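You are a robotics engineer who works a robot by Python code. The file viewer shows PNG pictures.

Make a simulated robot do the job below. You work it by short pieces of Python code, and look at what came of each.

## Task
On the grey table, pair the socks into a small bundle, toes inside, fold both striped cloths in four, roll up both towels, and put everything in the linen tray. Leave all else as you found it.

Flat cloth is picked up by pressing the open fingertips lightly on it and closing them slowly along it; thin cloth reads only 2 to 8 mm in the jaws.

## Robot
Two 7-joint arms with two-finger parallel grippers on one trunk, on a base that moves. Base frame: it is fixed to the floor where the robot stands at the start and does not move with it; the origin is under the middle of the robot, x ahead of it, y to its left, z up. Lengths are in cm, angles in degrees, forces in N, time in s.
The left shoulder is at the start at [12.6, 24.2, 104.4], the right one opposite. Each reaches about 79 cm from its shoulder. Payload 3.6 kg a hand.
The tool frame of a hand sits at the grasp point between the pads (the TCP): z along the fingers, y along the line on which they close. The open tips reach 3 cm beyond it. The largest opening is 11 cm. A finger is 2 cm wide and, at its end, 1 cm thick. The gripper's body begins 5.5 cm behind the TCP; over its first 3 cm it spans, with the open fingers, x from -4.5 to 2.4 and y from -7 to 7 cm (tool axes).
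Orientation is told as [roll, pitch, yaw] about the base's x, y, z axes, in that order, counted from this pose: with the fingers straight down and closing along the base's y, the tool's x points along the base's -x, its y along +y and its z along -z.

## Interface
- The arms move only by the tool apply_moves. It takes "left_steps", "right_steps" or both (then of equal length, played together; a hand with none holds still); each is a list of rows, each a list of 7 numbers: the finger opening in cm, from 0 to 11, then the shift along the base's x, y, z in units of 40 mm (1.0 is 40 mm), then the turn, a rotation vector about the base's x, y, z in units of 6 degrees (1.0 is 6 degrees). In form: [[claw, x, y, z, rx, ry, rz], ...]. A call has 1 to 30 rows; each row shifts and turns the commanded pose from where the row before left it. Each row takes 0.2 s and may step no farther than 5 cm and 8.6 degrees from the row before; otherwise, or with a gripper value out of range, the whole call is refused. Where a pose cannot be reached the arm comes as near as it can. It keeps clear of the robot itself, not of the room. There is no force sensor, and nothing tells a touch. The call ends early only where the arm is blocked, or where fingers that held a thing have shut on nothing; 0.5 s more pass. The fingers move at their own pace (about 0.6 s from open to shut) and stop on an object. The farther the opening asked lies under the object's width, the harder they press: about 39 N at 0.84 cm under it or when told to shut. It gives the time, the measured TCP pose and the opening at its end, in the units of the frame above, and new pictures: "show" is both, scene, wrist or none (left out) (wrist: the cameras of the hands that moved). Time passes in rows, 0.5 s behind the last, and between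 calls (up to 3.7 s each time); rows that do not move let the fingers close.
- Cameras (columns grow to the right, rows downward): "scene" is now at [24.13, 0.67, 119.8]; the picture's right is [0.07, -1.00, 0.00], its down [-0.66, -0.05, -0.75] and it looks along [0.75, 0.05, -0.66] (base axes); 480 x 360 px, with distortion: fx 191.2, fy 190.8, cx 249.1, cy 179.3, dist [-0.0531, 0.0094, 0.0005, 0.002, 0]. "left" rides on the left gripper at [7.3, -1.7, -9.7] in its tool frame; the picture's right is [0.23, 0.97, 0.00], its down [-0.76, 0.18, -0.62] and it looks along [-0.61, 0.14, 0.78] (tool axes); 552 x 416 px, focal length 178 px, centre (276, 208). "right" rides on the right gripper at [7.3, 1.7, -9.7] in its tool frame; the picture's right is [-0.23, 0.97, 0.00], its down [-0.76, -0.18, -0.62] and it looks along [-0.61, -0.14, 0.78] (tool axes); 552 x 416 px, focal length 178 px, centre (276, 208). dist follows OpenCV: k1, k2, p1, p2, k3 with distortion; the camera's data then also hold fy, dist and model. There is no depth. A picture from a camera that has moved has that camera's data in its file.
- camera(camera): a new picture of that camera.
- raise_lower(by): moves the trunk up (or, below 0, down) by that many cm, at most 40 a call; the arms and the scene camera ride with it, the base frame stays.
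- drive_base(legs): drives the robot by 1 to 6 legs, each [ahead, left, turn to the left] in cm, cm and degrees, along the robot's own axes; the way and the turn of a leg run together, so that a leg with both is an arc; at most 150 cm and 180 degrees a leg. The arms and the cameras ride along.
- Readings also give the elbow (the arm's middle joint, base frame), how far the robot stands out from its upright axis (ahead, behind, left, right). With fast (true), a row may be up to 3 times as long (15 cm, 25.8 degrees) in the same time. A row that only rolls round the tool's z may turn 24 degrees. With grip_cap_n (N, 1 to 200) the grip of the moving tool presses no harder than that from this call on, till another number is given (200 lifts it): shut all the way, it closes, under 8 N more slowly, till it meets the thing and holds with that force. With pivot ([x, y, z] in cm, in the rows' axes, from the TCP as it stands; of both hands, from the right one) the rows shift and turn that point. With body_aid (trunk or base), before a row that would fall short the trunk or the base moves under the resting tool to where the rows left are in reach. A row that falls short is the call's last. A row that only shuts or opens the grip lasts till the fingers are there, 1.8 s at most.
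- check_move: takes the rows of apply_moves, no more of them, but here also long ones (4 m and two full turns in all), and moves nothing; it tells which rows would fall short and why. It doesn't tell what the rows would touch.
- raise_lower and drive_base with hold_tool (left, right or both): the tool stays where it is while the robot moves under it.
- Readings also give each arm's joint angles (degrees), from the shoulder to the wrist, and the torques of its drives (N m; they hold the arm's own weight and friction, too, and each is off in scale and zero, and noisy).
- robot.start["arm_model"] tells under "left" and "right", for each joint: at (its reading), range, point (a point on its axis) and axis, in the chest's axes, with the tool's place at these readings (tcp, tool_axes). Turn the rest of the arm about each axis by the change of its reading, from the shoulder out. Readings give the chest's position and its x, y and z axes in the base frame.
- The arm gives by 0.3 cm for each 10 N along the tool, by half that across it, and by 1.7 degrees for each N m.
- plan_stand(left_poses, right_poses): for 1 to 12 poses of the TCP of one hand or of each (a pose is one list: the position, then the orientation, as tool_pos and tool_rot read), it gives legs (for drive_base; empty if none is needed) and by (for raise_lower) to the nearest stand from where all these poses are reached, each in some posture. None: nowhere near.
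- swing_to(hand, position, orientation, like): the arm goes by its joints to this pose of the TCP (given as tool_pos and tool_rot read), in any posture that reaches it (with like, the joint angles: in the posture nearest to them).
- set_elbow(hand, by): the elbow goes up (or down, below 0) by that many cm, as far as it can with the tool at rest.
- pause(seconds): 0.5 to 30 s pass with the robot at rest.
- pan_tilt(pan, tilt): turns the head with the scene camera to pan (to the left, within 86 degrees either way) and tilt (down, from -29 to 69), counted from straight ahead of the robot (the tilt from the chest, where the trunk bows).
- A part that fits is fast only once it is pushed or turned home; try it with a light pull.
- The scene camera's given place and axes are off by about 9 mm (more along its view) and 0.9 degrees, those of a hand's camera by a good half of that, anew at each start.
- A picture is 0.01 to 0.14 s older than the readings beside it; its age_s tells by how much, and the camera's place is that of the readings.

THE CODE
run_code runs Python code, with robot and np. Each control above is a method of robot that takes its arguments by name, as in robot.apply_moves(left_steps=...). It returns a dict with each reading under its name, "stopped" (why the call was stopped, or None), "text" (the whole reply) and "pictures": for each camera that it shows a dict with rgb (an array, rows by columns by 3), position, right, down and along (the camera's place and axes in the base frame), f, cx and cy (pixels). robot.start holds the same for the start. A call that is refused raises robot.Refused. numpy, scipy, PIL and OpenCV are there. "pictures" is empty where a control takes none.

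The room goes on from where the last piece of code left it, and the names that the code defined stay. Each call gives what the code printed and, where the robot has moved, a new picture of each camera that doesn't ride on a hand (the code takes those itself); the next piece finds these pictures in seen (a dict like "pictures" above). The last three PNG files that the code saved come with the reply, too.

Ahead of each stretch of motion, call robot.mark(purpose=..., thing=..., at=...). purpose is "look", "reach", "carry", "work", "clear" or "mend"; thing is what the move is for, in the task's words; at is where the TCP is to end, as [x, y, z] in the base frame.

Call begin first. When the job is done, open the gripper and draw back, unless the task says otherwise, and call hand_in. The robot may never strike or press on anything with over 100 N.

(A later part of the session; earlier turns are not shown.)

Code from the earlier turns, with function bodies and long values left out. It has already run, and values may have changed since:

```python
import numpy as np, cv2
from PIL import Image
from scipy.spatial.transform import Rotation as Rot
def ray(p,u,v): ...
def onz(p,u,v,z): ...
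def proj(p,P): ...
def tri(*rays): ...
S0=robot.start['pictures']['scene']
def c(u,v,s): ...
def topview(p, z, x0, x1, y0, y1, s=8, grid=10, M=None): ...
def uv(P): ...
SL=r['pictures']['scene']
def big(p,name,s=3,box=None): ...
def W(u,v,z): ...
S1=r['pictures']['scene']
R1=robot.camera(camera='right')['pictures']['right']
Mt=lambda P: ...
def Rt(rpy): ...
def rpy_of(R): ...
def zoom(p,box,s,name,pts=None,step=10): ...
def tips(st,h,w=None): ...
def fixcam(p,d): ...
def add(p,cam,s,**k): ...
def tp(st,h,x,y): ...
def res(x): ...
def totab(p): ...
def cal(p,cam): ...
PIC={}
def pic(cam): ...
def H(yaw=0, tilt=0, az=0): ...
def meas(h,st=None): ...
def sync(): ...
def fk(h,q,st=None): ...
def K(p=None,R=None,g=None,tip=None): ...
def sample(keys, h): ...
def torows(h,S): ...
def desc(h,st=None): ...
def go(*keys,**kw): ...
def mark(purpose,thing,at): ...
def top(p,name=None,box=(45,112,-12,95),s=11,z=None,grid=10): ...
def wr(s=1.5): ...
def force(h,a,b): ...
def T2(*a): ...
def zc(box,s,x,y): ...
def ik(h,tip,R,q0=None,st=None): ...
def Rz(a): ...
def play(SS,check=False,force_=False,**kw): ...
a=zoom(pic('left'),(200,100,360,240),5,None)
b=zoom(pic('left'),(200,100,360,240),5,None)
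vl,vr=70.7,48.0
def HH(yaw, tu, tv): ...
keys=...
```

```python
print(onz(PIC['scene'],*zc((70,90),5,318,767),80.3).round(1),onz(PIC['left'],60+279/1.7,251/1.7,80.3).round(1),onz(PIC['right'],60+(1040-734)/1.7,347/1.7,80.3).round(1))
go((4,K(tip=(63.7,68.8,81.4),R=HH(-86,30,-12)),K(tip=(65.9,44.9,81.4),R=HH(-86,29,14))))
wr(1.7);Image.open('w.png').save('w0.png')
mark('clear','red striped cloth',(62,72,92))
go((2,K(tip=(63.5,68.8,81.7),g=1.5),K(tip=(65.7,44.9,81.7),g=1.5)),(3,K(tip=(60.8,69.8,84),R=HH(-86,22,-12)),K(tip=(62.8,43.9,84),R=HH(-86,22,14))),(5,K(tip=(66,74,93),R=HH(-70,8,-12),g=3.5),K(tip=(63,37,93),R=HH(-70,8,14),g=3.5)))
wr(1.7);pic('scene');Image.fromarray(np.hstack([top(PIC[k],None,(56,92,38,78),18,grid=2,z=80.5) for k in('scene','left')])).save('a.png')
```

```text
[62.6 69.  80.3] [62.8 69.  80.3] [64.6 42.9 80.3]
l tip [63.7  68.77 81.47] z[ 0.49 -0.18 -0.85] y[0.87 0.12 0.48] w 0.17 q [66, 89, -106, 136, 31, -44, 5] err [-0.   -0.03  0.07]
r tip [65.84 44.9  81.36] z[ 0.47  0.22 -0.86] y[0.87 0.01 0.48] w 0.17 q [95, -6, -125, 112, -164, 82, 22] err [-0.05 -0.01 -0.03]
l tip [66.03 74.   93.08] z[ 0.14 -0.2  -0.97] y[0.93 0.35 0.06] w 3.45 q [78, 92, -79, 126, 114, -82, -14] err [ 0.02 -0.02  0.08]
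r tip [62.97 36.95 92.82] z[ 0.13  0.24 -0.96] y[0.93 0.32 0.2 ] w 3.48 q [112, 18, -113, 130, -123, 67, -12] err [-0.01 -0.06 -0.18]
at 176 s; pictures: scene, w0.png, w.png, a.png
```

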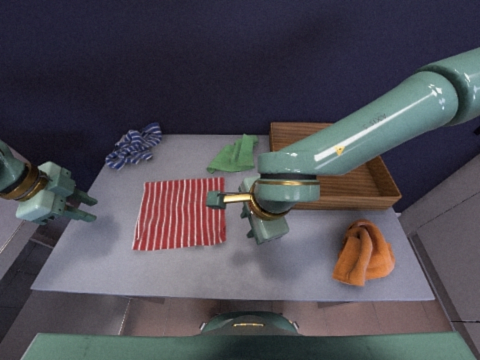

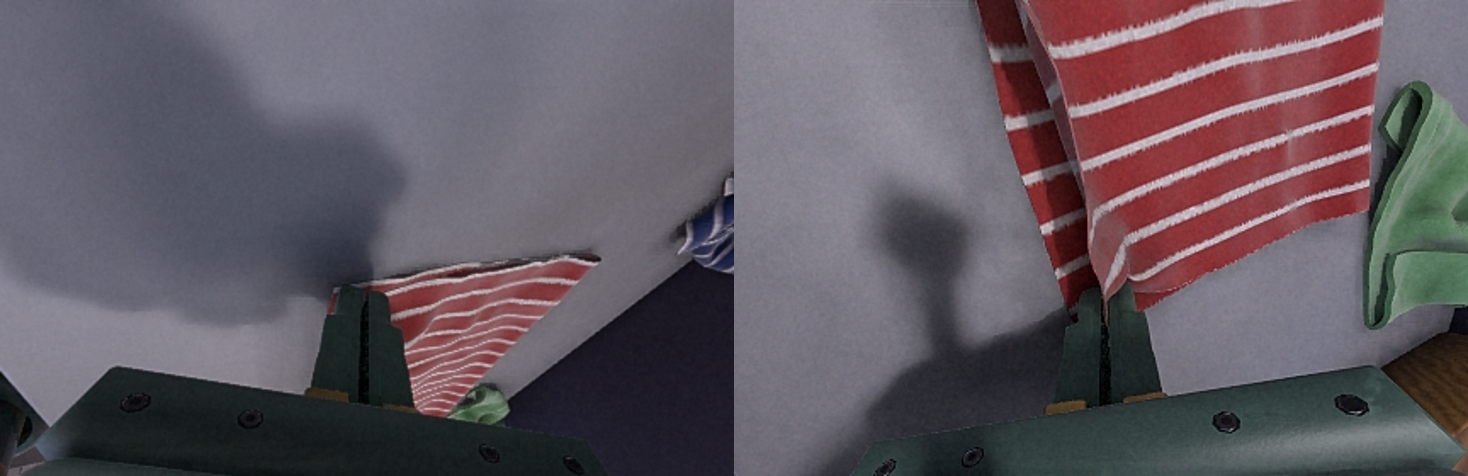

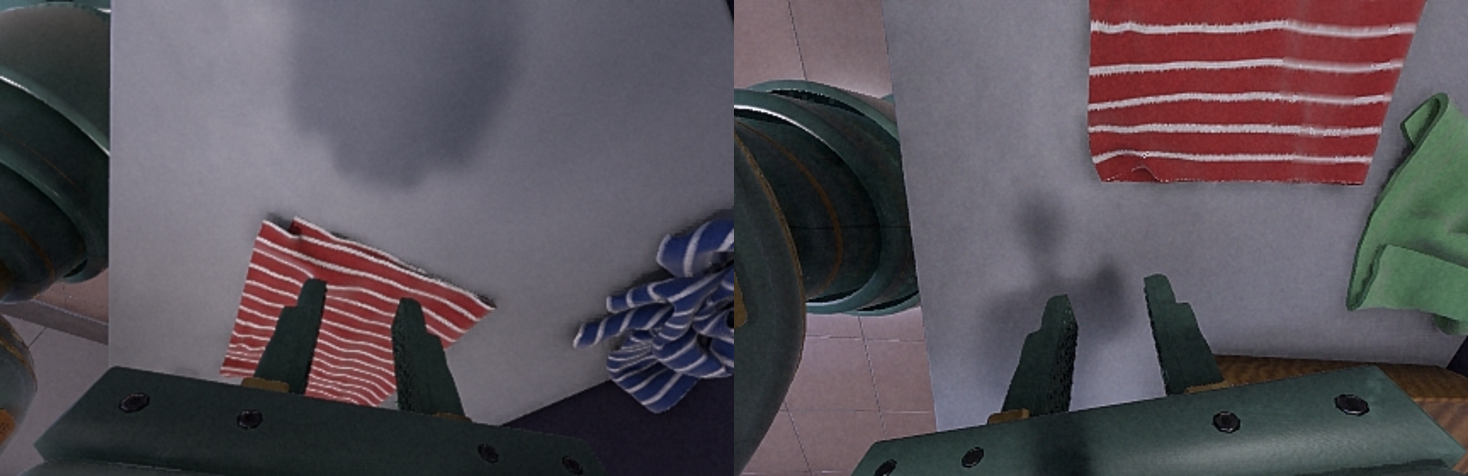

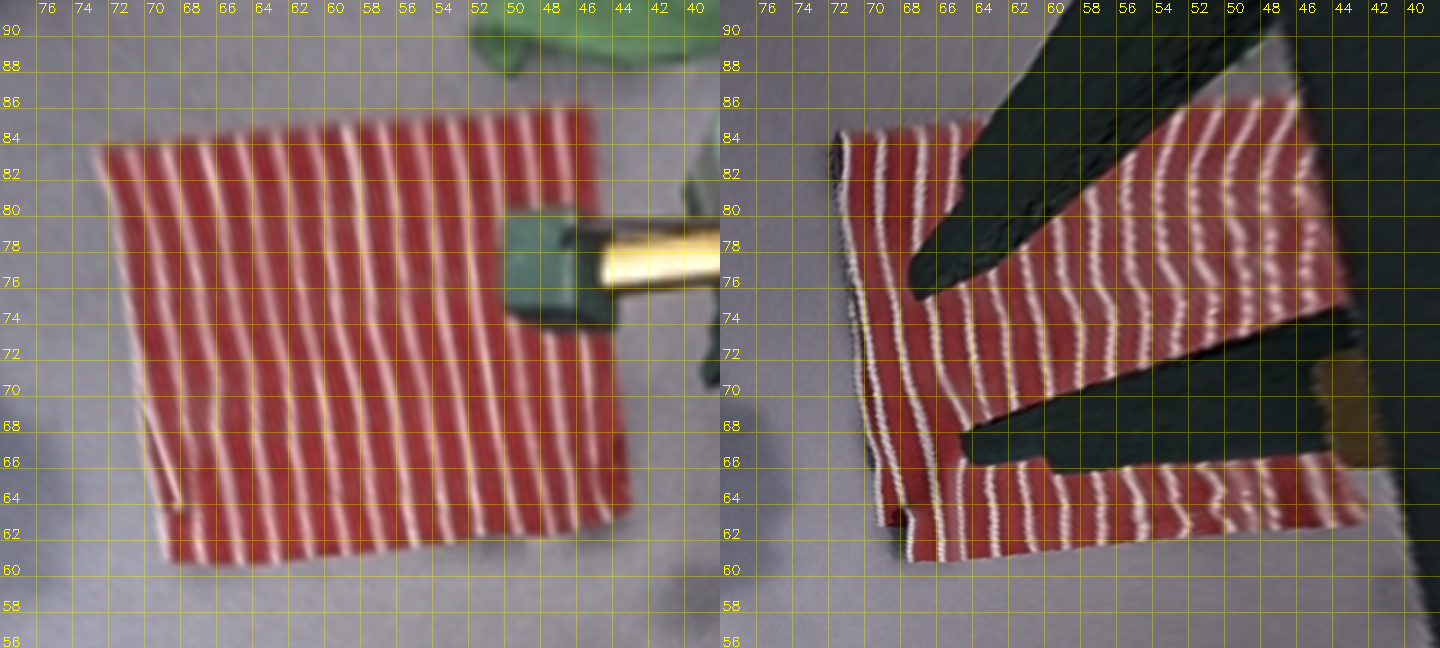

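```python
mark('reach','red striped cloth',(82.8,58.2,83.5))
RLp=H(-174,9,186);RRp=H(-174,9,6)
keys=[(8,K(tip=(78,64,91),R=H(-128,10,-130)),K(tip=(63,48,91),R=H(-128,10,30))),(6,K(tip=(82.9,58.25,84),R=RLp,g=4),K(tip=(66,56.3,84),R=RRp,g=4)),(3,K(tip=(82.8,58.25,80.45)),K(tip=(66.1,56.3,80.35)))]
go(*keys)
wr(1.7)
```

```text
l tip [82.82 58.22 80.7 ] z[-0.15 -0.02 -0.99] y[ 0.1  -0.99  0.  ] w 4.03 q [74, 30, -79, 69, 111, -106, -103] err [-0.   -0.03  0.26]
r tip [66.1  56.31 80.49] z[ 0.16  0.02 -0.99] y[ 0.11 -0.99 -0.  ] w 3.80 q [76, -24, -101, 66, -146, 95, 60] err [-0.02 -0.01  0.14]
at 180 s; pictures: scene, w.png
```

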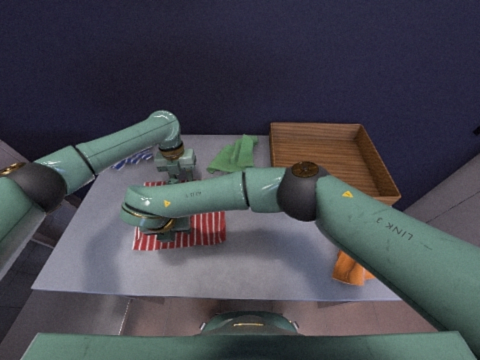

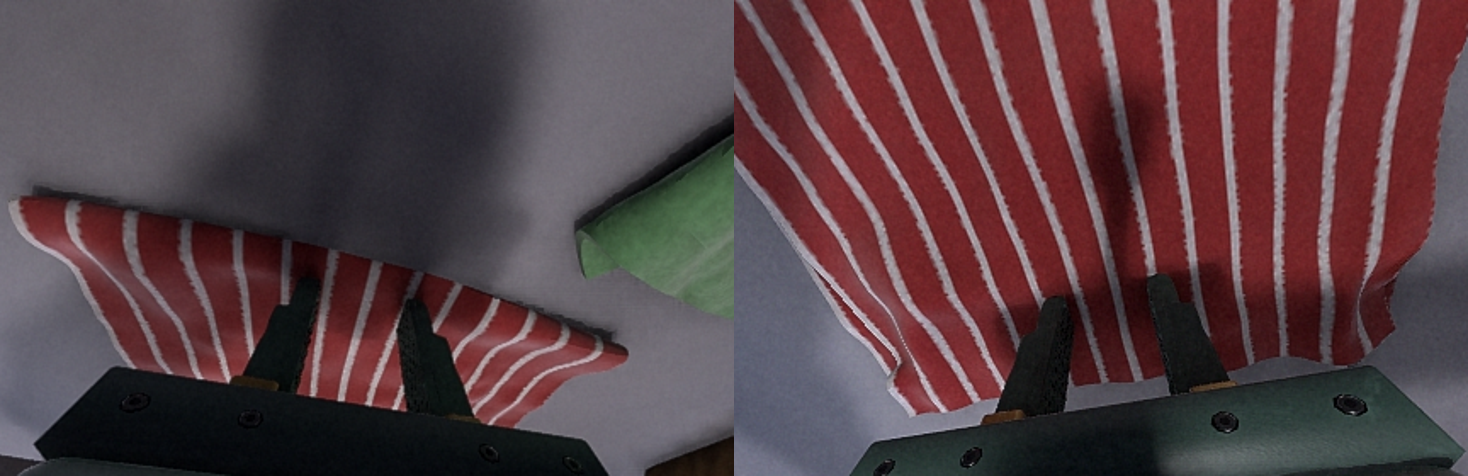

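```python
go((7,K(tip=(82.8,58.25,80.55),g=0),K(tip=(66.1,56.3,80.4),g=0)),(1,K(),K()))
mark('work','red striped cloth',(82,57,100))
go((7,K(tip=(82.2,57.5,97.5)),K(tip=(65.4,55.55,97.5))))
wr(1.7);big(pic('scene'),'a.png',5,(70,90,310,290));
```

```text
l tip [82.86 58.2  80.7 ] z[-0.15 -0.02 -0.99] y[ 0.11 -0.99  0.  ] w 0.17 q [74, 30, -79, 69, 111, -106, -103] err [ 0.04 -0.04  0.16]
r tip [66.12 56.28 80.5 ] z[ 0.15  0.02 -0.99] y[ 0.11 -0.99 -0.01] w 0.20 q [76, -23, -101, 66, -145, 95, 60] err [ 0.02 -0.04  0.1 ]
l tip [82.26 57.48 97.54] z[-0.15 -0.02 -0.99] y[ 0.11 -0.99  0.  ] w 0.17 q [95, 35, -83, 81, 136, -124, -85] err [ 0.04 -0.01  0.05]
r tip [65.38 55.62 97.41] z[ 0.15  0.02 -0.99] y[ 0.11 -0.99 -0.01] w 0.20 q [98, -21, -88, 80, -136, 112, 57] err [-0.01  0.05 -0.09]
at 186 s; pictures: scene, w.png, a.png
```

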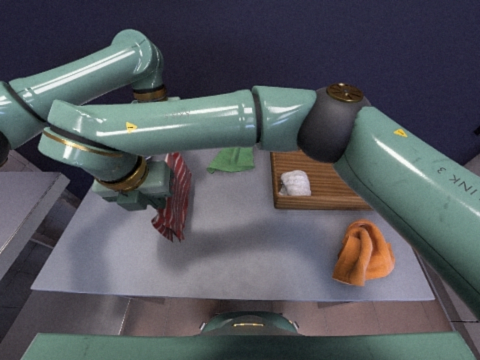

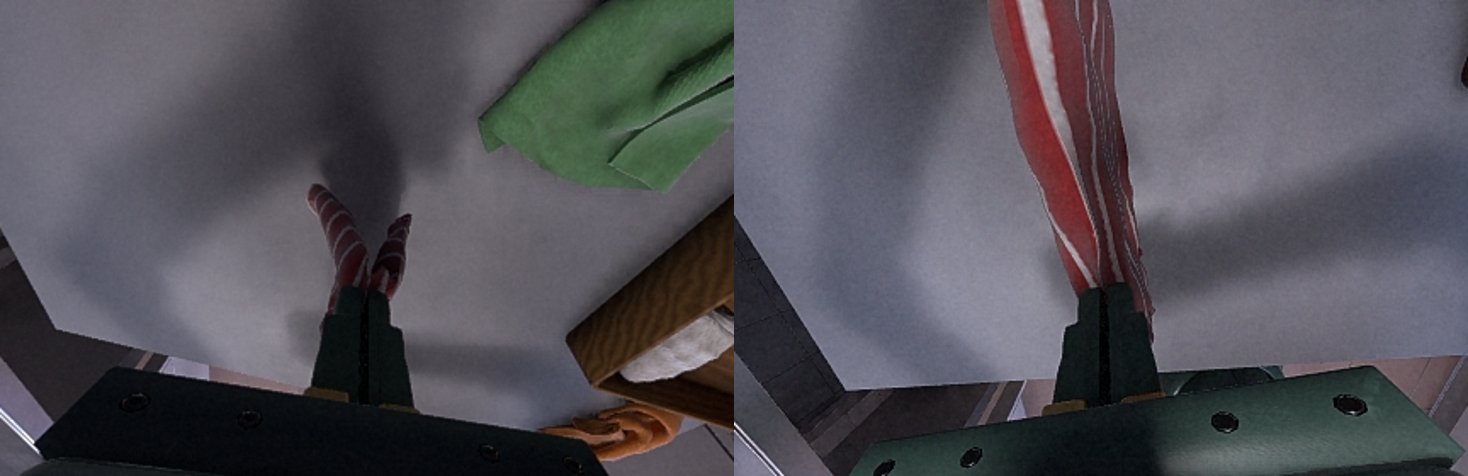

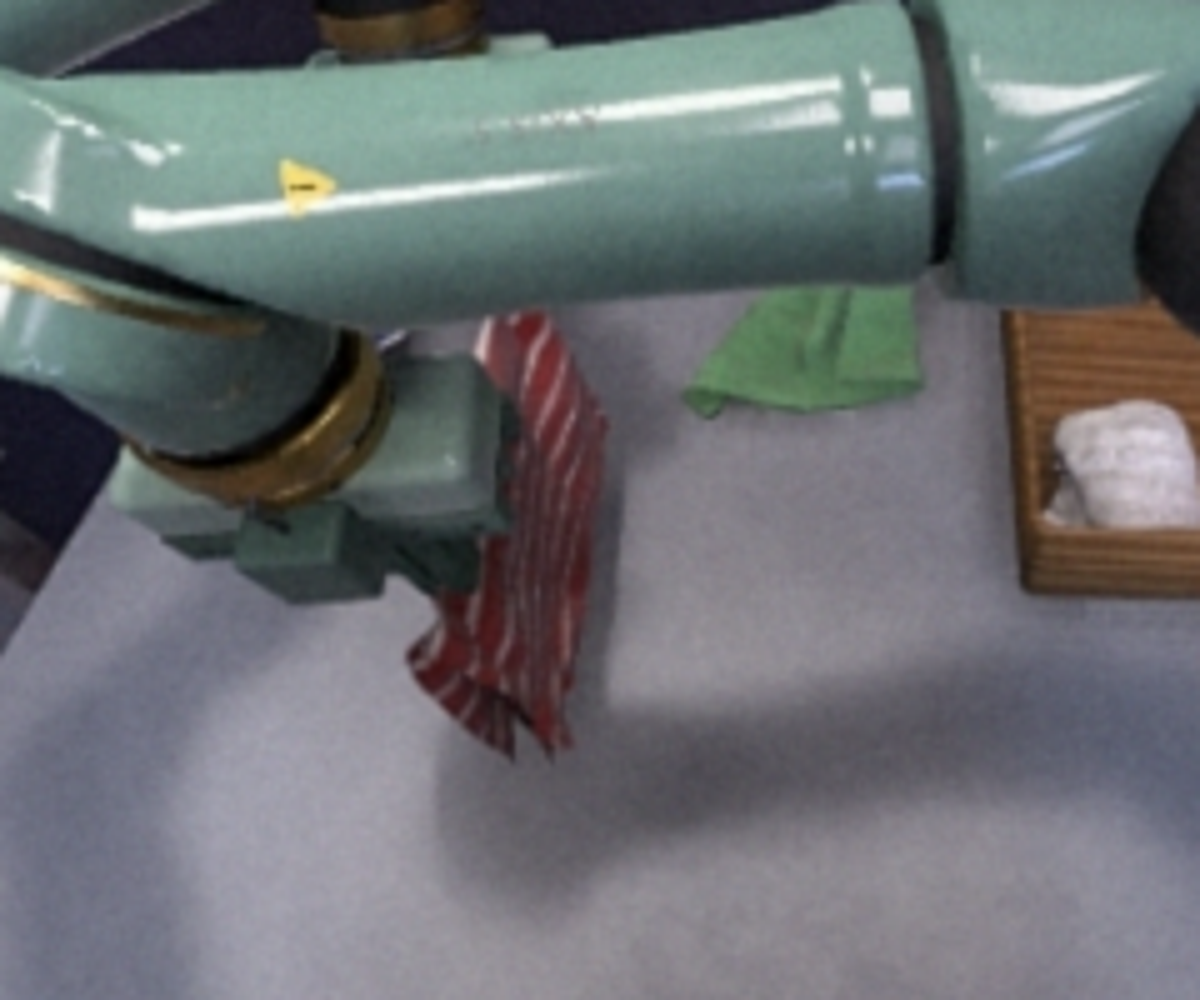

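```python
mark('carry','red striped cloth',(87,15,85))
def pair(cu,cv,z,ang,d=16.9,tl=9,tr=9,lean=0):
    # ang: azimuth from the right tip to the left tip
    e=np.array([np.cos(np.radians(ang)),np.sin(np.radians(ang)),0]);C=np.array([cu,cv,z])
    Q=Rot.from_rotvec(-e*np.radians(lean)).as_matrix()
    return K(tip=C+e*d/2,R=Q@H(ang-180,tl,ang+180)),K(tip=C-e*d/2,R=Q@H(ang-180,tr,ang))
keys=[(4,*pair(74,51,100,27)),(4,*pair(73.5,43,102,49)),(4,*pair(73,35,103,71)),(4,*pair(73,27,103,90))]
go(*keys)
ST=robot.drive_base(legs=[[0,-20,0]]);sync();print(ST['stopped'],uv(np.array(ST['robot x, y, heading'][:2]+[0])),ST['robot x, y, heading'],desc('left'),desc('right'))
wr(1.7);big(pic('scene'),'a.png',5,(150,60,390,260));top(PIC['scene'],'b.png',(66,112,-12,34),18,grid=2,z=88.2);
```

```text
l tip [ 73.03  35.39 102.99] z[-0.   -0.15 -0.99] y[ 1. -0. -0.] w 0.17 q [115, 16, -99, 99, 133, -90, 17] err [ 0.04 -0.09 -0.  ]
r tip [ 72.89  18.51 102.93] z[-0.01  0.16 -0.99] y[ 1.   -0.   -0.01] w 0.20 q [108, 51, -91, 115, -109, 102, -57] err [-0.09 -0.06 -0.07]
None [29.  16.5  0. ] [32.61, 6.91, -17.0] l tip [ 73.22  15.53 103.04] z[-0.   -0.15 -0.99] y[ 1.  0. -0.] w 0.17 q [115, 16, -99, 99, 133, -90, 17] r tip [ 73.01  -1.35 102.96] z[-0.01  0.16 -0.99] y[ 1.   -0.   -0.01] w 0.20 q [108, 51, -91, 115, -109, 102, -57]
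at 193 s; pictures: scene, w.png, a.png, b.png
```

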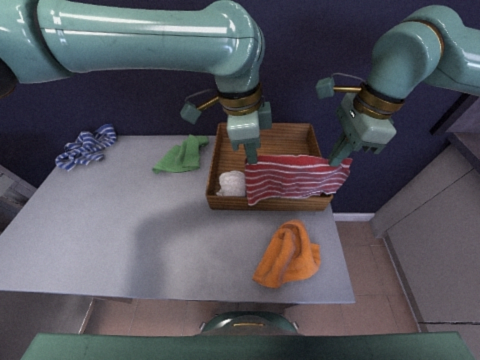

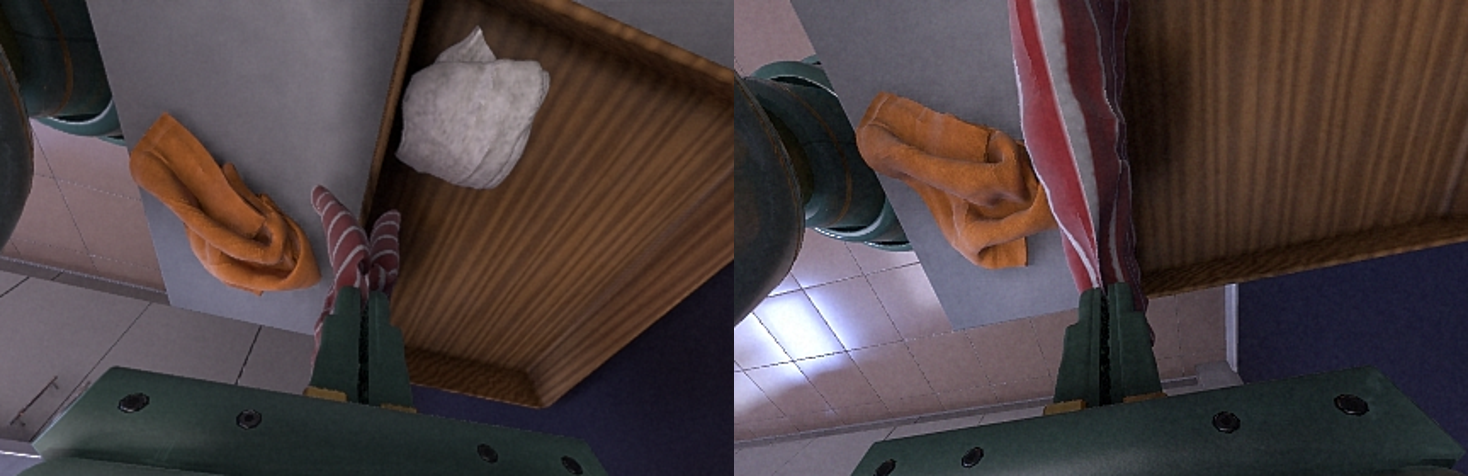

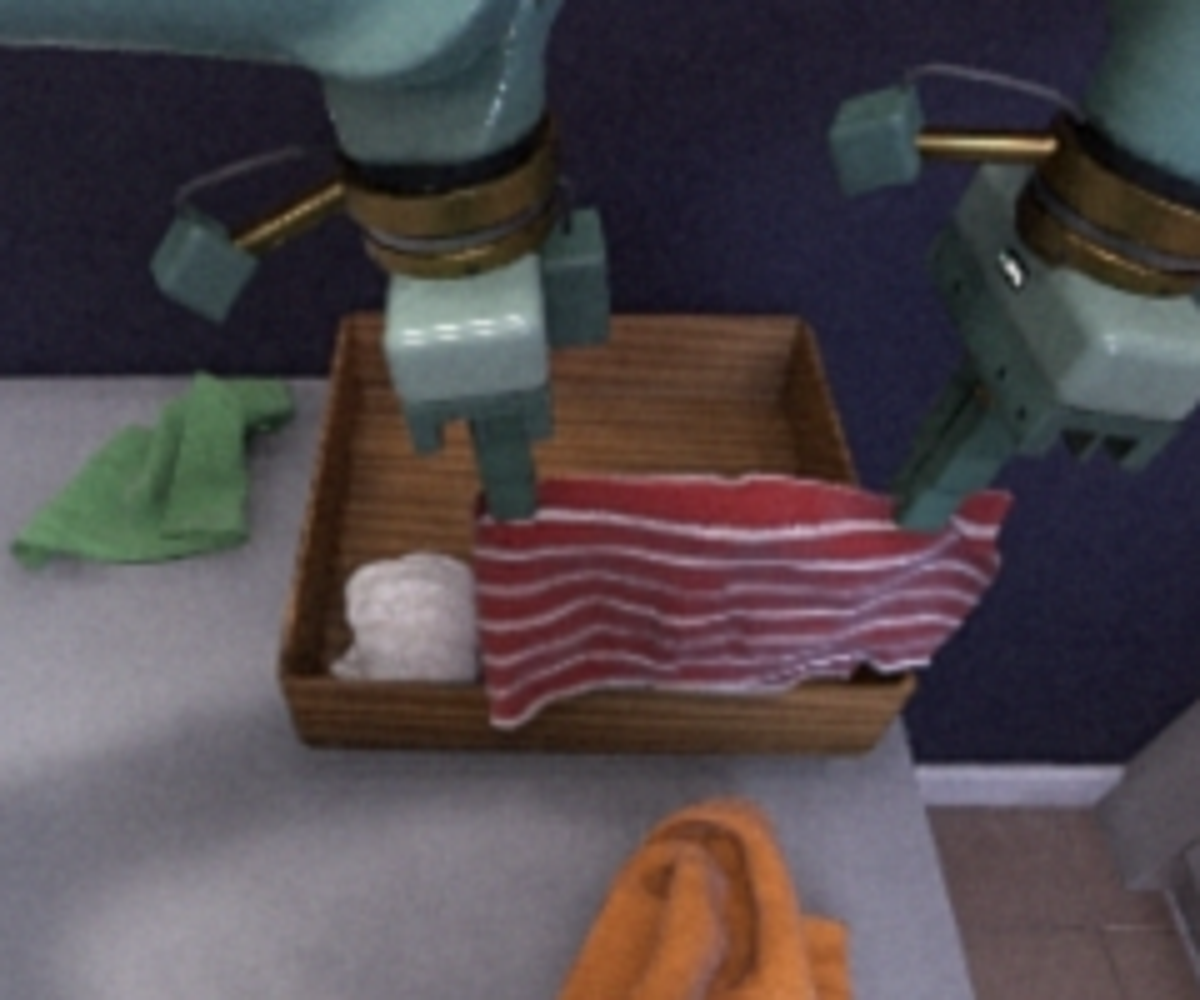

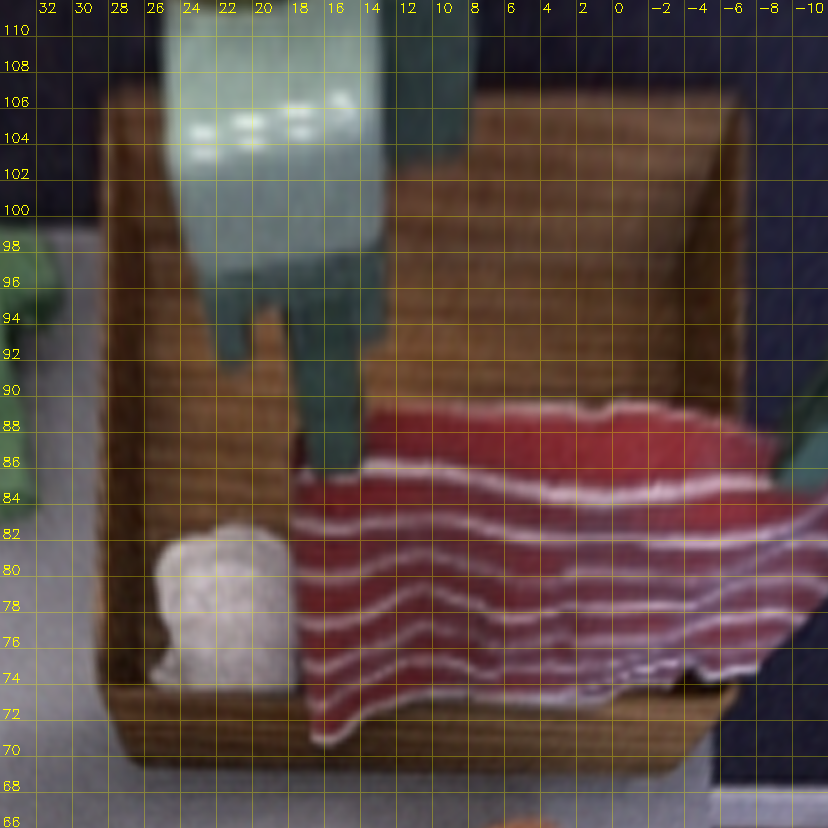

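```python
S=PIC['scene']
for q in[(1010,495),(930,665),(497,725),(477,510)]:
    o,d=ray(S,*zc((150,60),5,*q));print([(o+d*(u-o[0])/d[0]).round(1) for u in(71,73)])
keys=[(3,*pair(78.5,7.5,102,90,lean=4)),(4,*pair(77.2,7.5,95,90,lean=6)),(2,*pair(79.8,7.5,92.3,90,lean=4)),(6,*pair(88.3,7.5,84.2,90,lean=0))]
go(*keys)
wr(1.7);big(pic('scene'),'a.png',6,(170,80,370,230));
```

```text
[array([ 71. ,  -3.8, 105.9]), array([ 73. ,  -5.4, 103.8])]
[array([71. , -5.1, 93.7]), array([73. , -6.7, 90.7])]
[array([71. , 16.4, 87.8]), array([73. , 16.4, 84.4])]
[array([ 71. ,  17.2, 105. ]), array([ 73. ,  17.3, 102.8])]
l tip [88.29 15.85 84.22] z[ 0.   -0.15 -0.99] y[ 1. -0.  0.] w 0.17 q [87, -1, -97, 45, 117, -84, -21] err [-0.02 -0.11  0.02]
r tip [88.34 -1.01 84.14] z[ 0.    0.16 -0.99] y[ 1. -0.  0.] w 0.20 q [88, 28, -96, 66, -111, 83, -77] err [ 0.04 -0.06 -0.06]
at 200 s; pictures: scene, w.png, a.png
```

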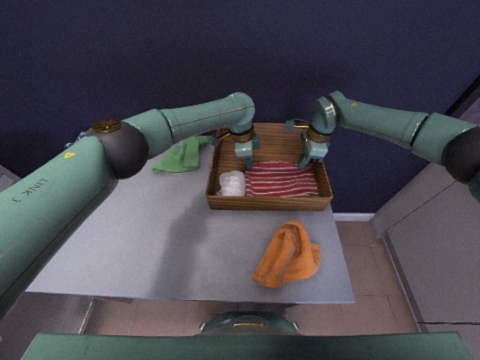

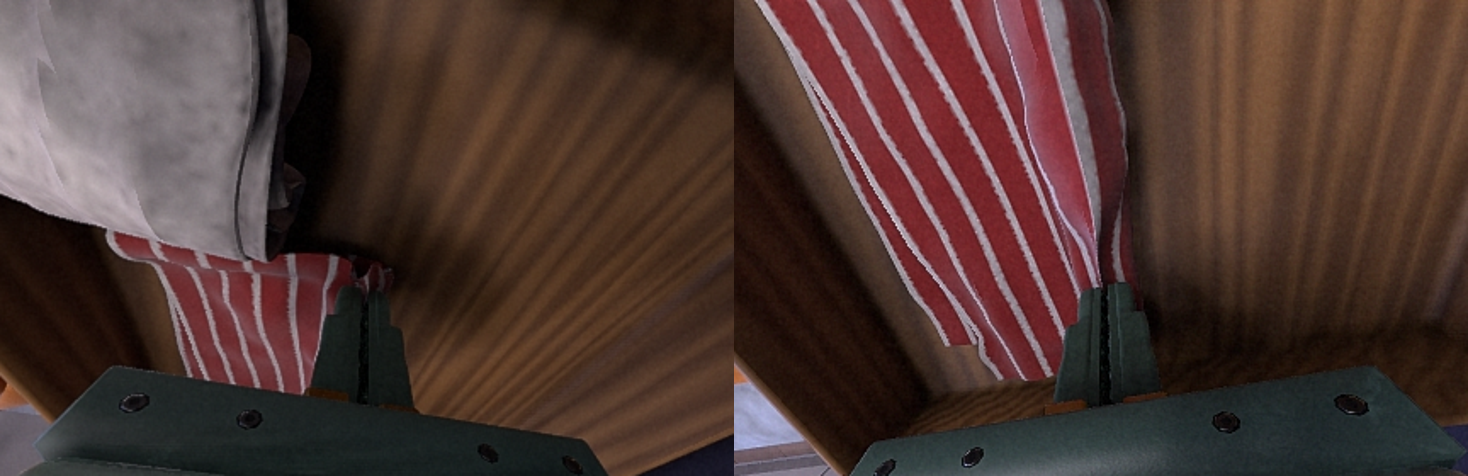

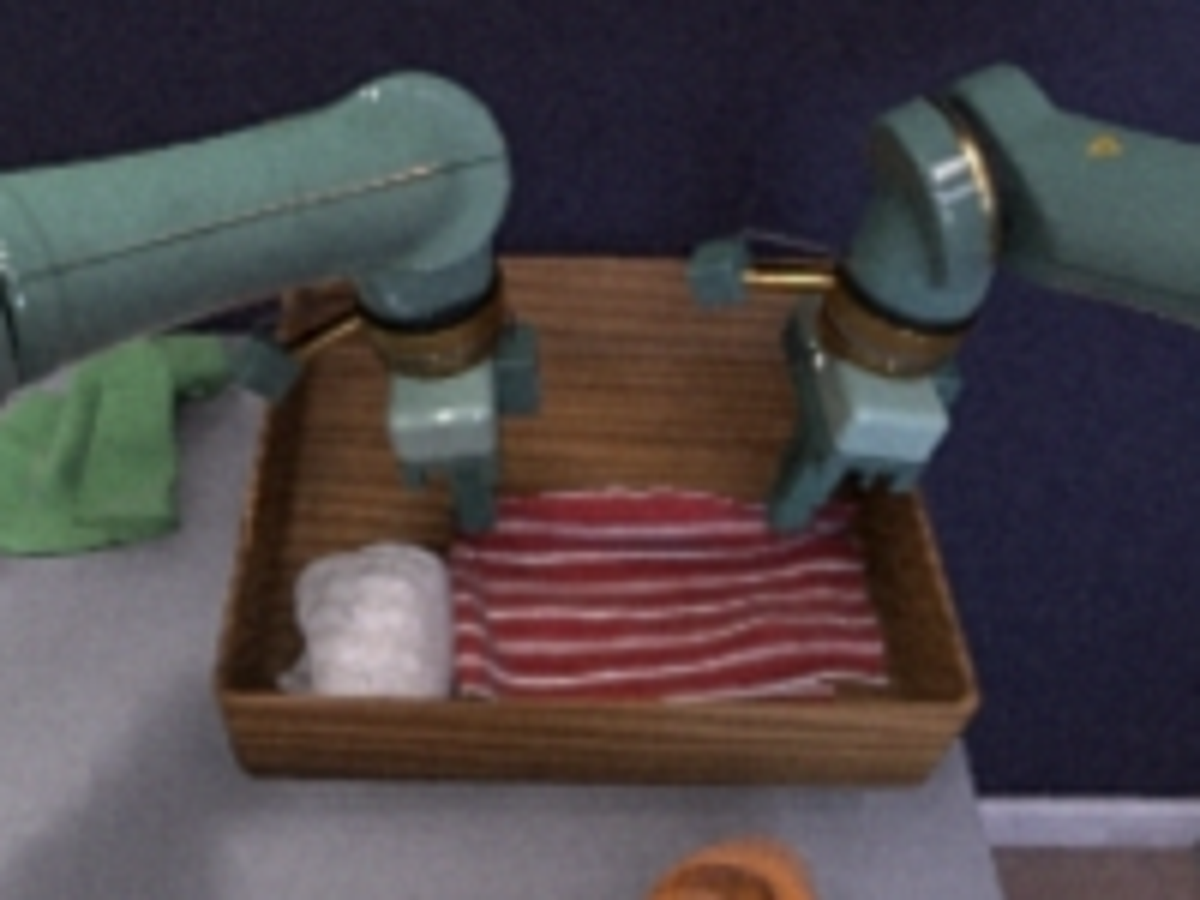

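```python
go((3,*pair(90.2,7.5,82.1,90,lean=-3)))
mark('clear','red striped cloth',(85,18,98))
a,b=pair(91.0,7.5,82.3,90,lean=-3);a['g']=b['g']=1.8
go((3,a,b),(2,*pair(91.8,7.5,85,90,lean=2)),(5,*pair(84,8,97,90,d=20,lean=8)))
wr(1.7);big(pic('scene'),'a.png',6,(170,80,370,230));Image.fromarray(np.hstack([top(PIC[k],None,(70,100,-10,30),18,grid=2,z=81.5) for k in('left','right')])).save('b.png')
```

```text
Traceback (most recent call last):
  File "code63", line 1, in <module>
    go((3,*pair(90.2,7.5,82.1,90,lean=-3)))
    ~~^^^^^^^^^^^^^^^^^^^^^^^^^^^^^^^^^^^^^
  File "code11", line 95, in go
    def go(*keys,**kw): return play({h:sample(keys,h) for h in('left','right')},**kw)
                               ~~~~^^^^^^^^^^^^^^^^^^^^^^^^^^^^^^^^^^^^^^^^^^^^^^^^^^
  File "code39", line 9, in play
    if 'every row is in reach' not in t: raise RuntimeError(t)
                                         ^^^^^^^^^^^^^^^^^^^^^
RuntimeError: left hand would fall short: row 3 (row 3: the arm is stretched; short by 0.7 cm and 1.0 degrees; the last pose is in reach with the trunk moved by -10.0 cm; with body_aid the robot looks for a place from which the rows are in reach)
at 200 s; pictures: scene
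```

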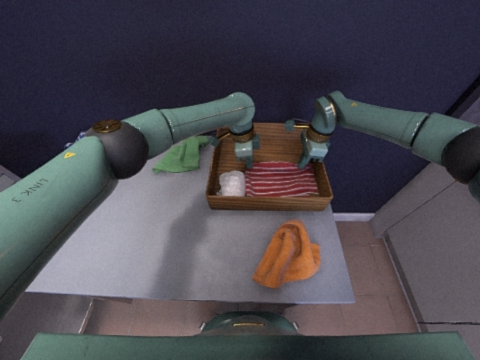

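```python
mark('carry','red striped cloth',(90,15,85))
go((3,*pair(90.2,7.5,82.1,90,lean=4,tl=12)))
mark('clear','red striped cloth',(85,18,98))
a,b=pair(91.0,7.5,82.2,90,lean=6,tl=12);a['g']=b['g']=1.8
go((3,a,b),(2,*pair(92,7.5,85,90,lean=9,tl=12)),(5,*pair(84,8,97,90,d=20,lean=8)))
wr(1.7);big(pic('scene'),'a.png',6,(170,80,370,230));Image.fromarray(np.hstack([top(PIC[k],None,(70,100,-10,30),18,grid=2,z=81.5) for k in('left','right')])).save('b.png')
```

```text
l tip [90.22 15.87 82.15] z[ 0.06 -0.21 -0.98] y[ 1.   -0.    0.07] w 0.17 q [84, -2, -95, 40, 113, -77, -29] err [ 0.03 -0.08  0.05]
r tip [90.26 -1.06 82.09] z[ 0.07  0.16 -0.98] y[ 1.   -0.    0.07] w 0.20 q [85, 27, -95, 62, -112, 78, -77] err [ 0.06 -0.12 -0.02]
l tip [83.98 17.9  96.97] z[ 0.14 -0.16 -0.98] y[0.99 0.   0.14] w 1.77 q [106, 16, -101, 84, 118, -83, 1] err [-0.03 -0.09 -0.03]
r tip [84.08 -2.13 96.94] z[ 0.14  0.16 -0.98] y[ 0.99 -0.01  0.14] w 1.80 q [101, 43, -95, 96, -115, 89, -64] err [ 0.08 -0.14 -0.06]
at 204 s; pictures: scene, w.png, a.png, b.png
```

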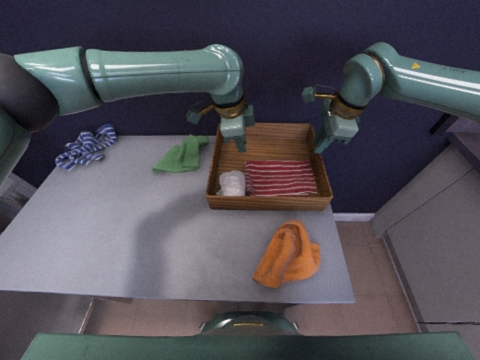

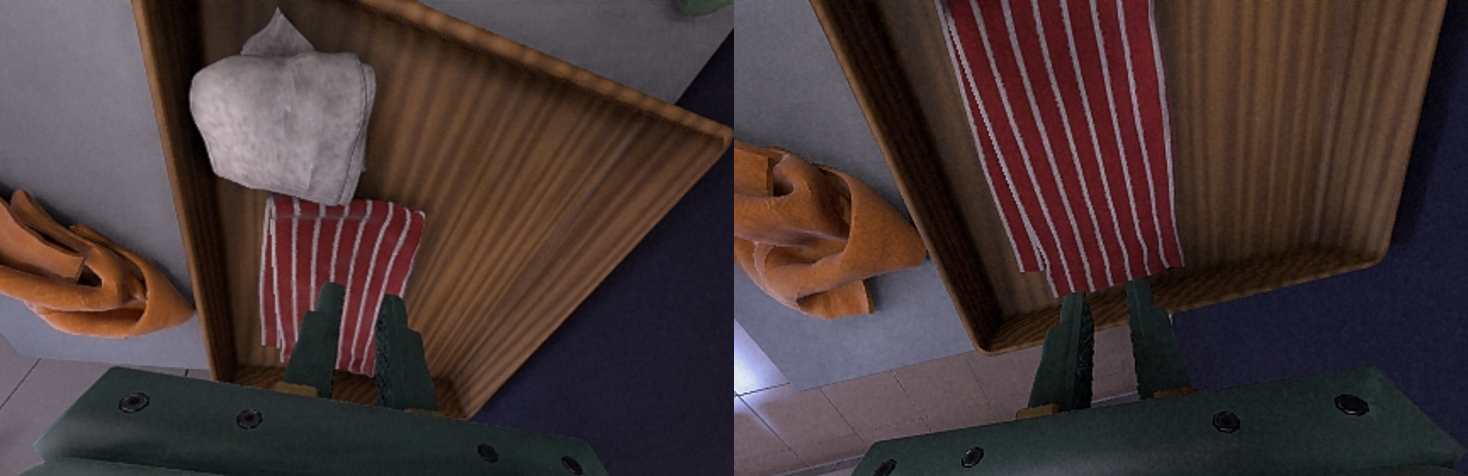

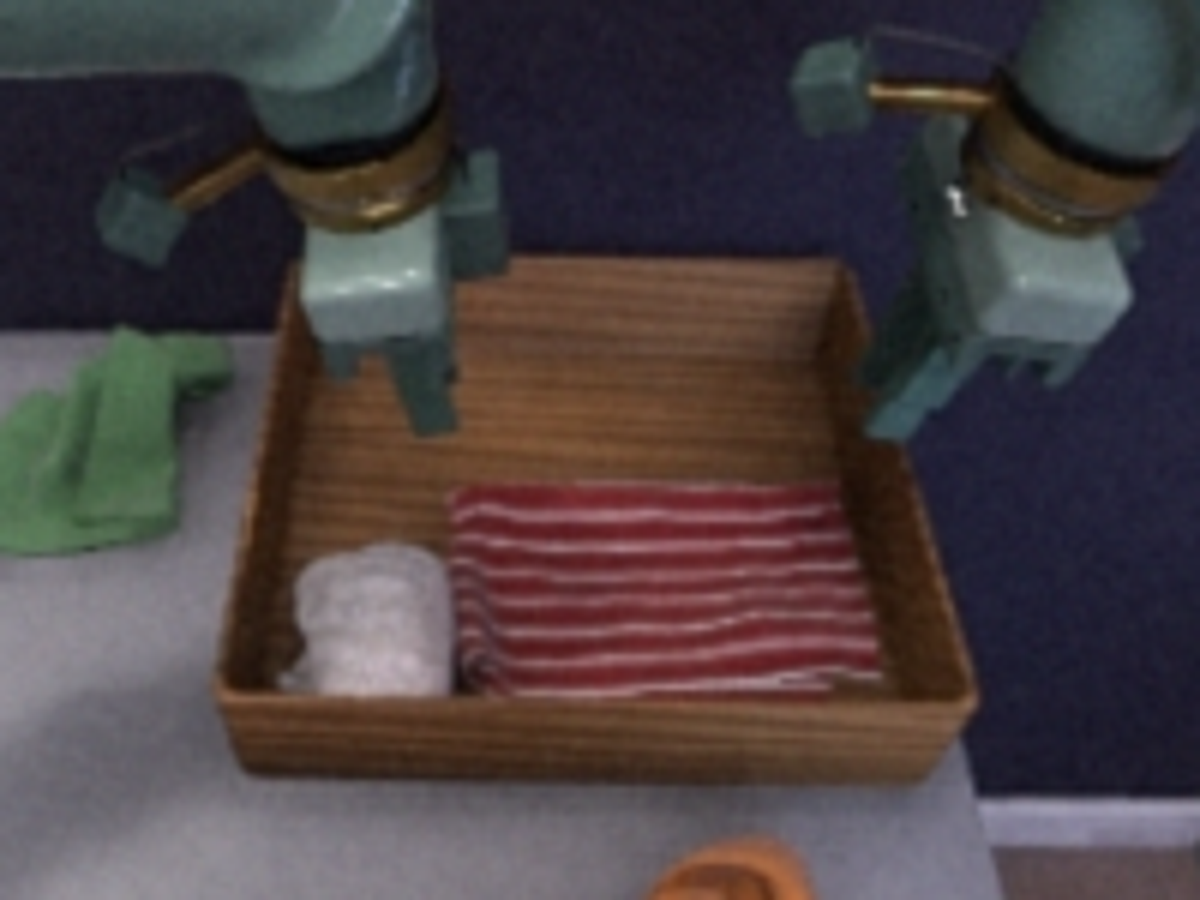

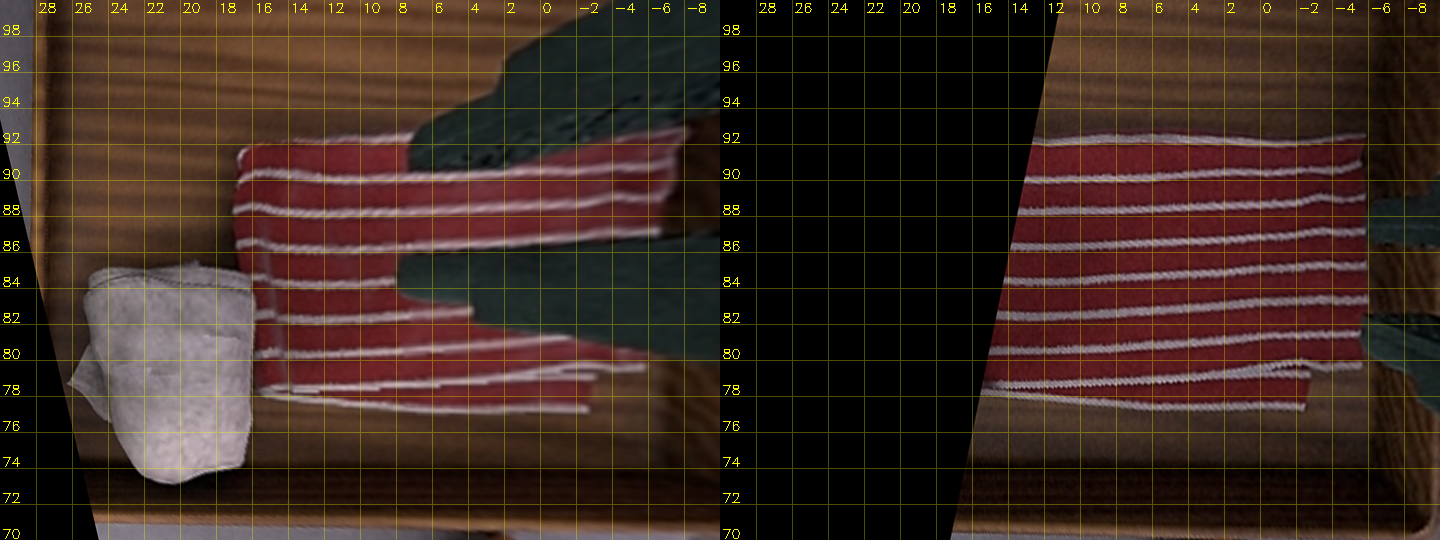

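```python
mark('reach','blue striped cloth',(90,79,96))
ST=robot.drive_base(legs=[[0,24,0]]);sync();print(ST['stopped'],uv(np.array(ST['robot x, y, heading'][:2]+[0])),ST['robot x, y, heading'])
Sb=pic('scene')
go((12,K(tip=(91,80,94),R=H(-10,10,0),g=6),K(tip=(68,24,102),R=H(-90,25,80),g=3)))
wr(1.7);zoom(Sb,(105,110,195,180),12,'a.png');zoom(PIC['left'],(190,90,380,230),7,'b.png');
```

```text
None [28.9 40.2  0. ] [39.73, 29.56, -17.2]
l tip [91.01 80.13 93.99] z[ 0.17  0.   -0.99] y[0.17 0.99 0.03] w 6.00 q [105, 47, -110, 66, 121, -82, 32] err [ 0.01  0.13 -0.  ]
r tip [ 67.98  24.12 101.98] z[ 0.07  0.41 -0.91] y[ 1.   -0.02  0.07] w 2.99 q [98, 64, -83, 131, -105, 84, -47] err [-0.02  0.13 -0.01]
at 209 s; pictures: scene, w.png, a.png, b.png
```

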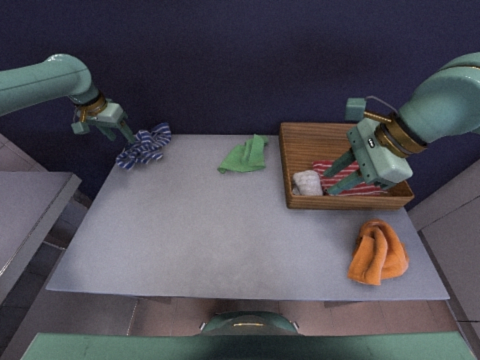

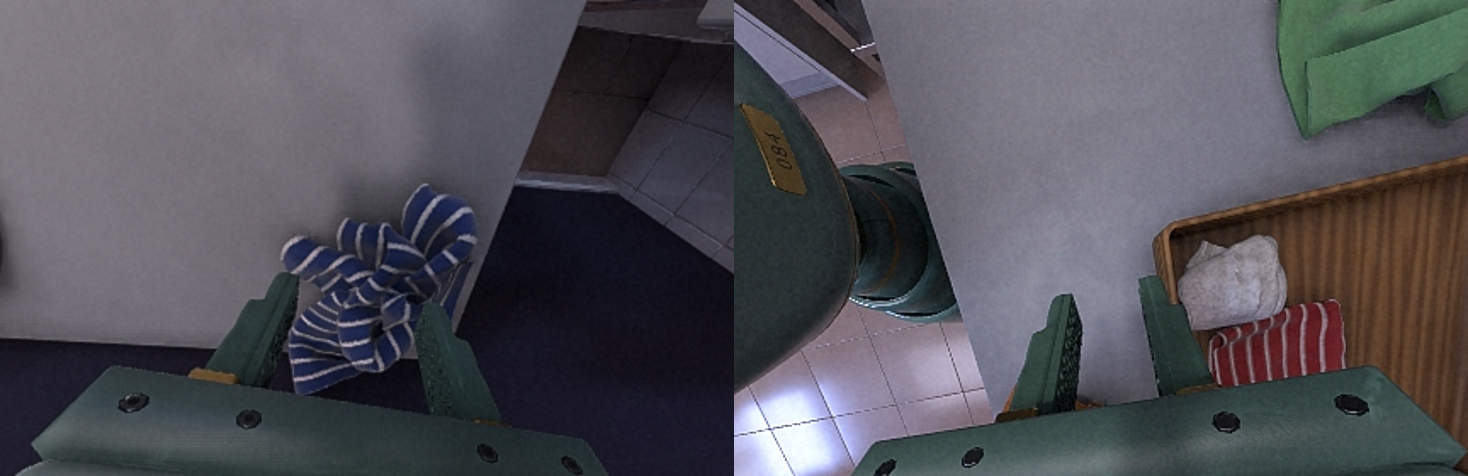

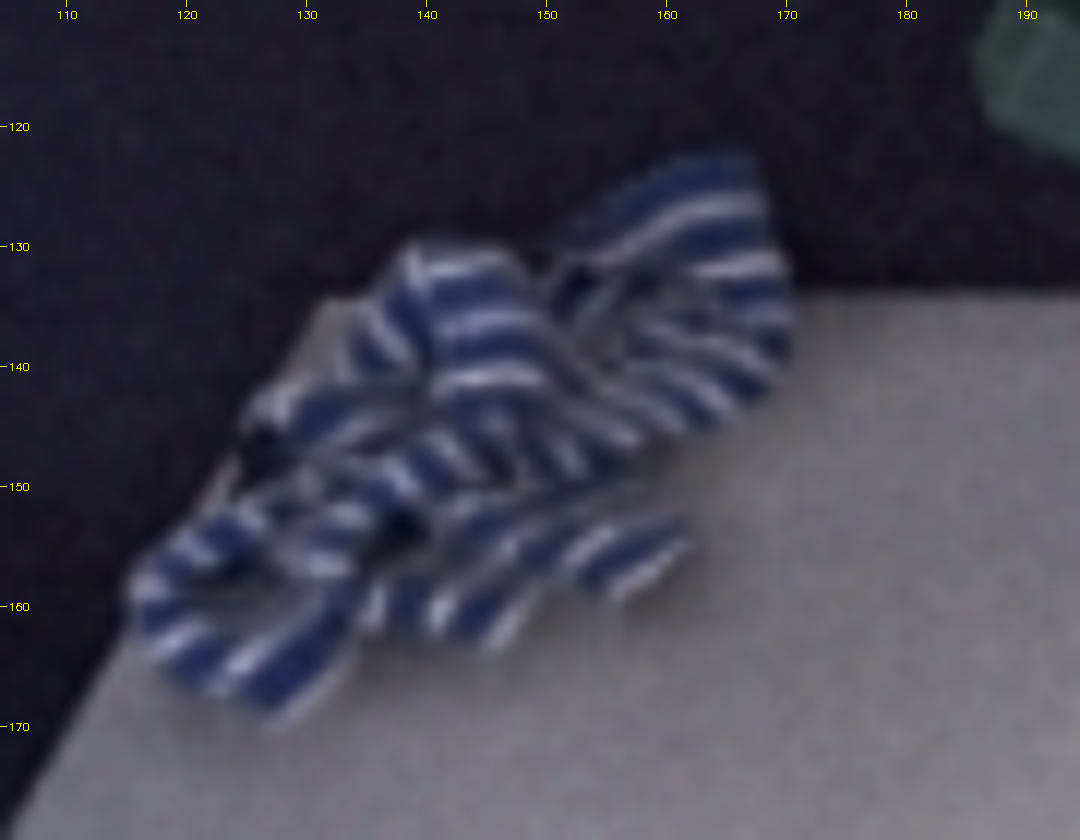

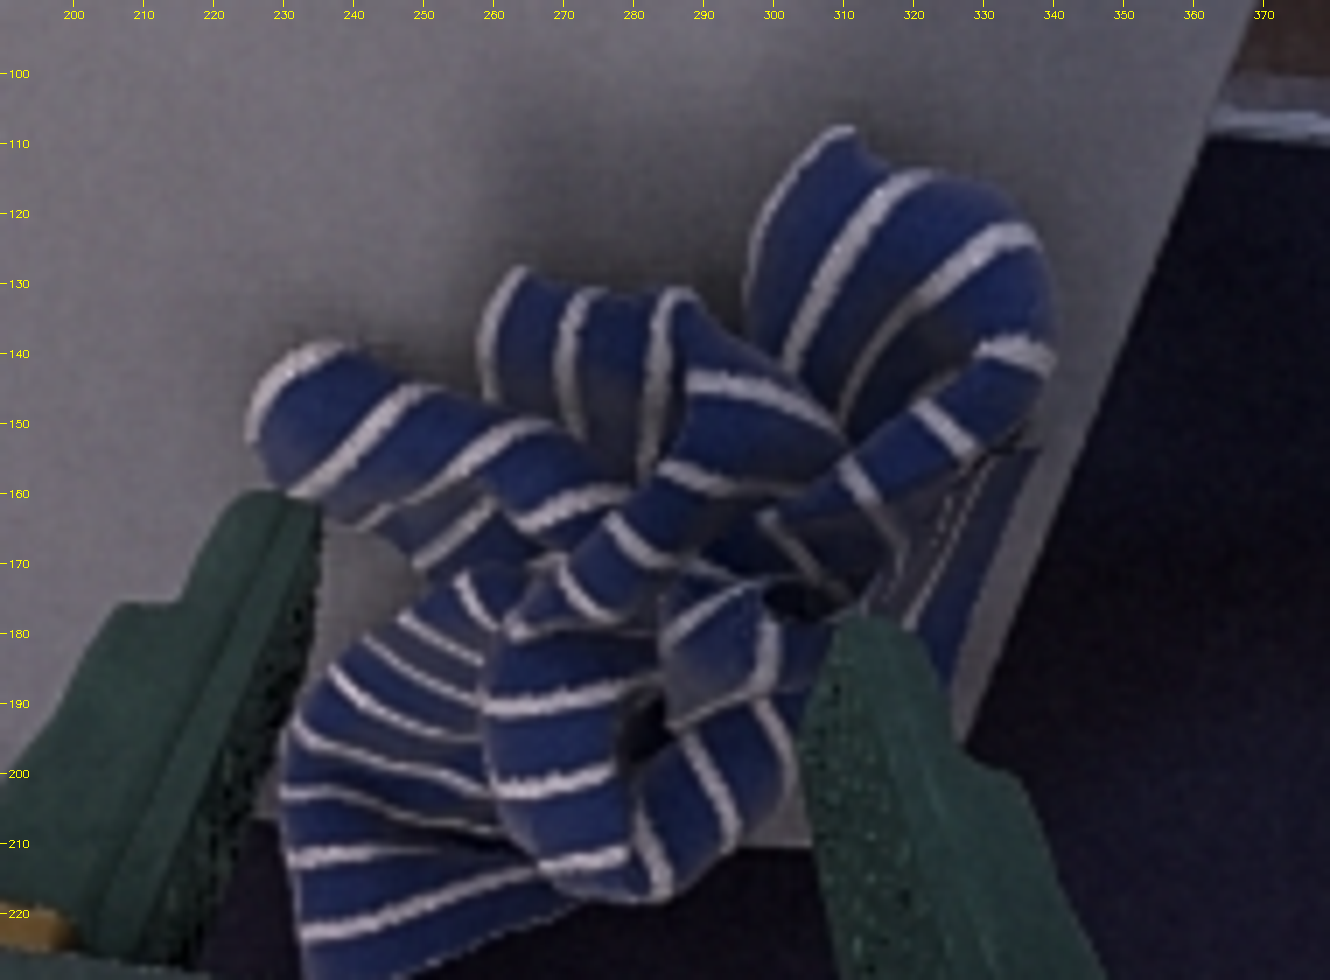

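```python
def bright(im,g=0.7): return (255*(im/255.)**g).astype(np.uint8)
a=bright(zoom(PIC['left'],(220,170,300,240),10,None));b=bright(zoom(R1,(430,160,500,230),10,None))
Image.fromarray(np.hstack([a,b])).save('a.png')
S0c=cal(S0,'scene');SLc=cal(SL,'scene');S1c=cal(S1,'scene')
Image.fromarray(np.hstack([bright(zoom(q,bx,9,None)) for q,bx in[(S0c,(143,80,203,130)),(SLc,(355,155,425,205)),(S1c,(135,110,190,160))]])).save('b.png')
PIC['Sb']=Sb
print(T2(('left',234,232),('Sb',166.5,122.5)),T2(('left',231,192),('Sb',170,138)),T2(('left',273,218),('Sb',151,131)))
print(onz(PIC['left'],338,154,80.3))
```

```text
(array([109.8,  73.7,  86.5]), [0.25, 0.25]) (array([105.3,  72.7,  81.3]), [0.41, 0.41]) (array([108.6,  80.9,  83.5]), [0.45, 0.45])
[96.37640543 90.6718399  80.3       ]
at 209 s; pictures: a.png, b.png
```

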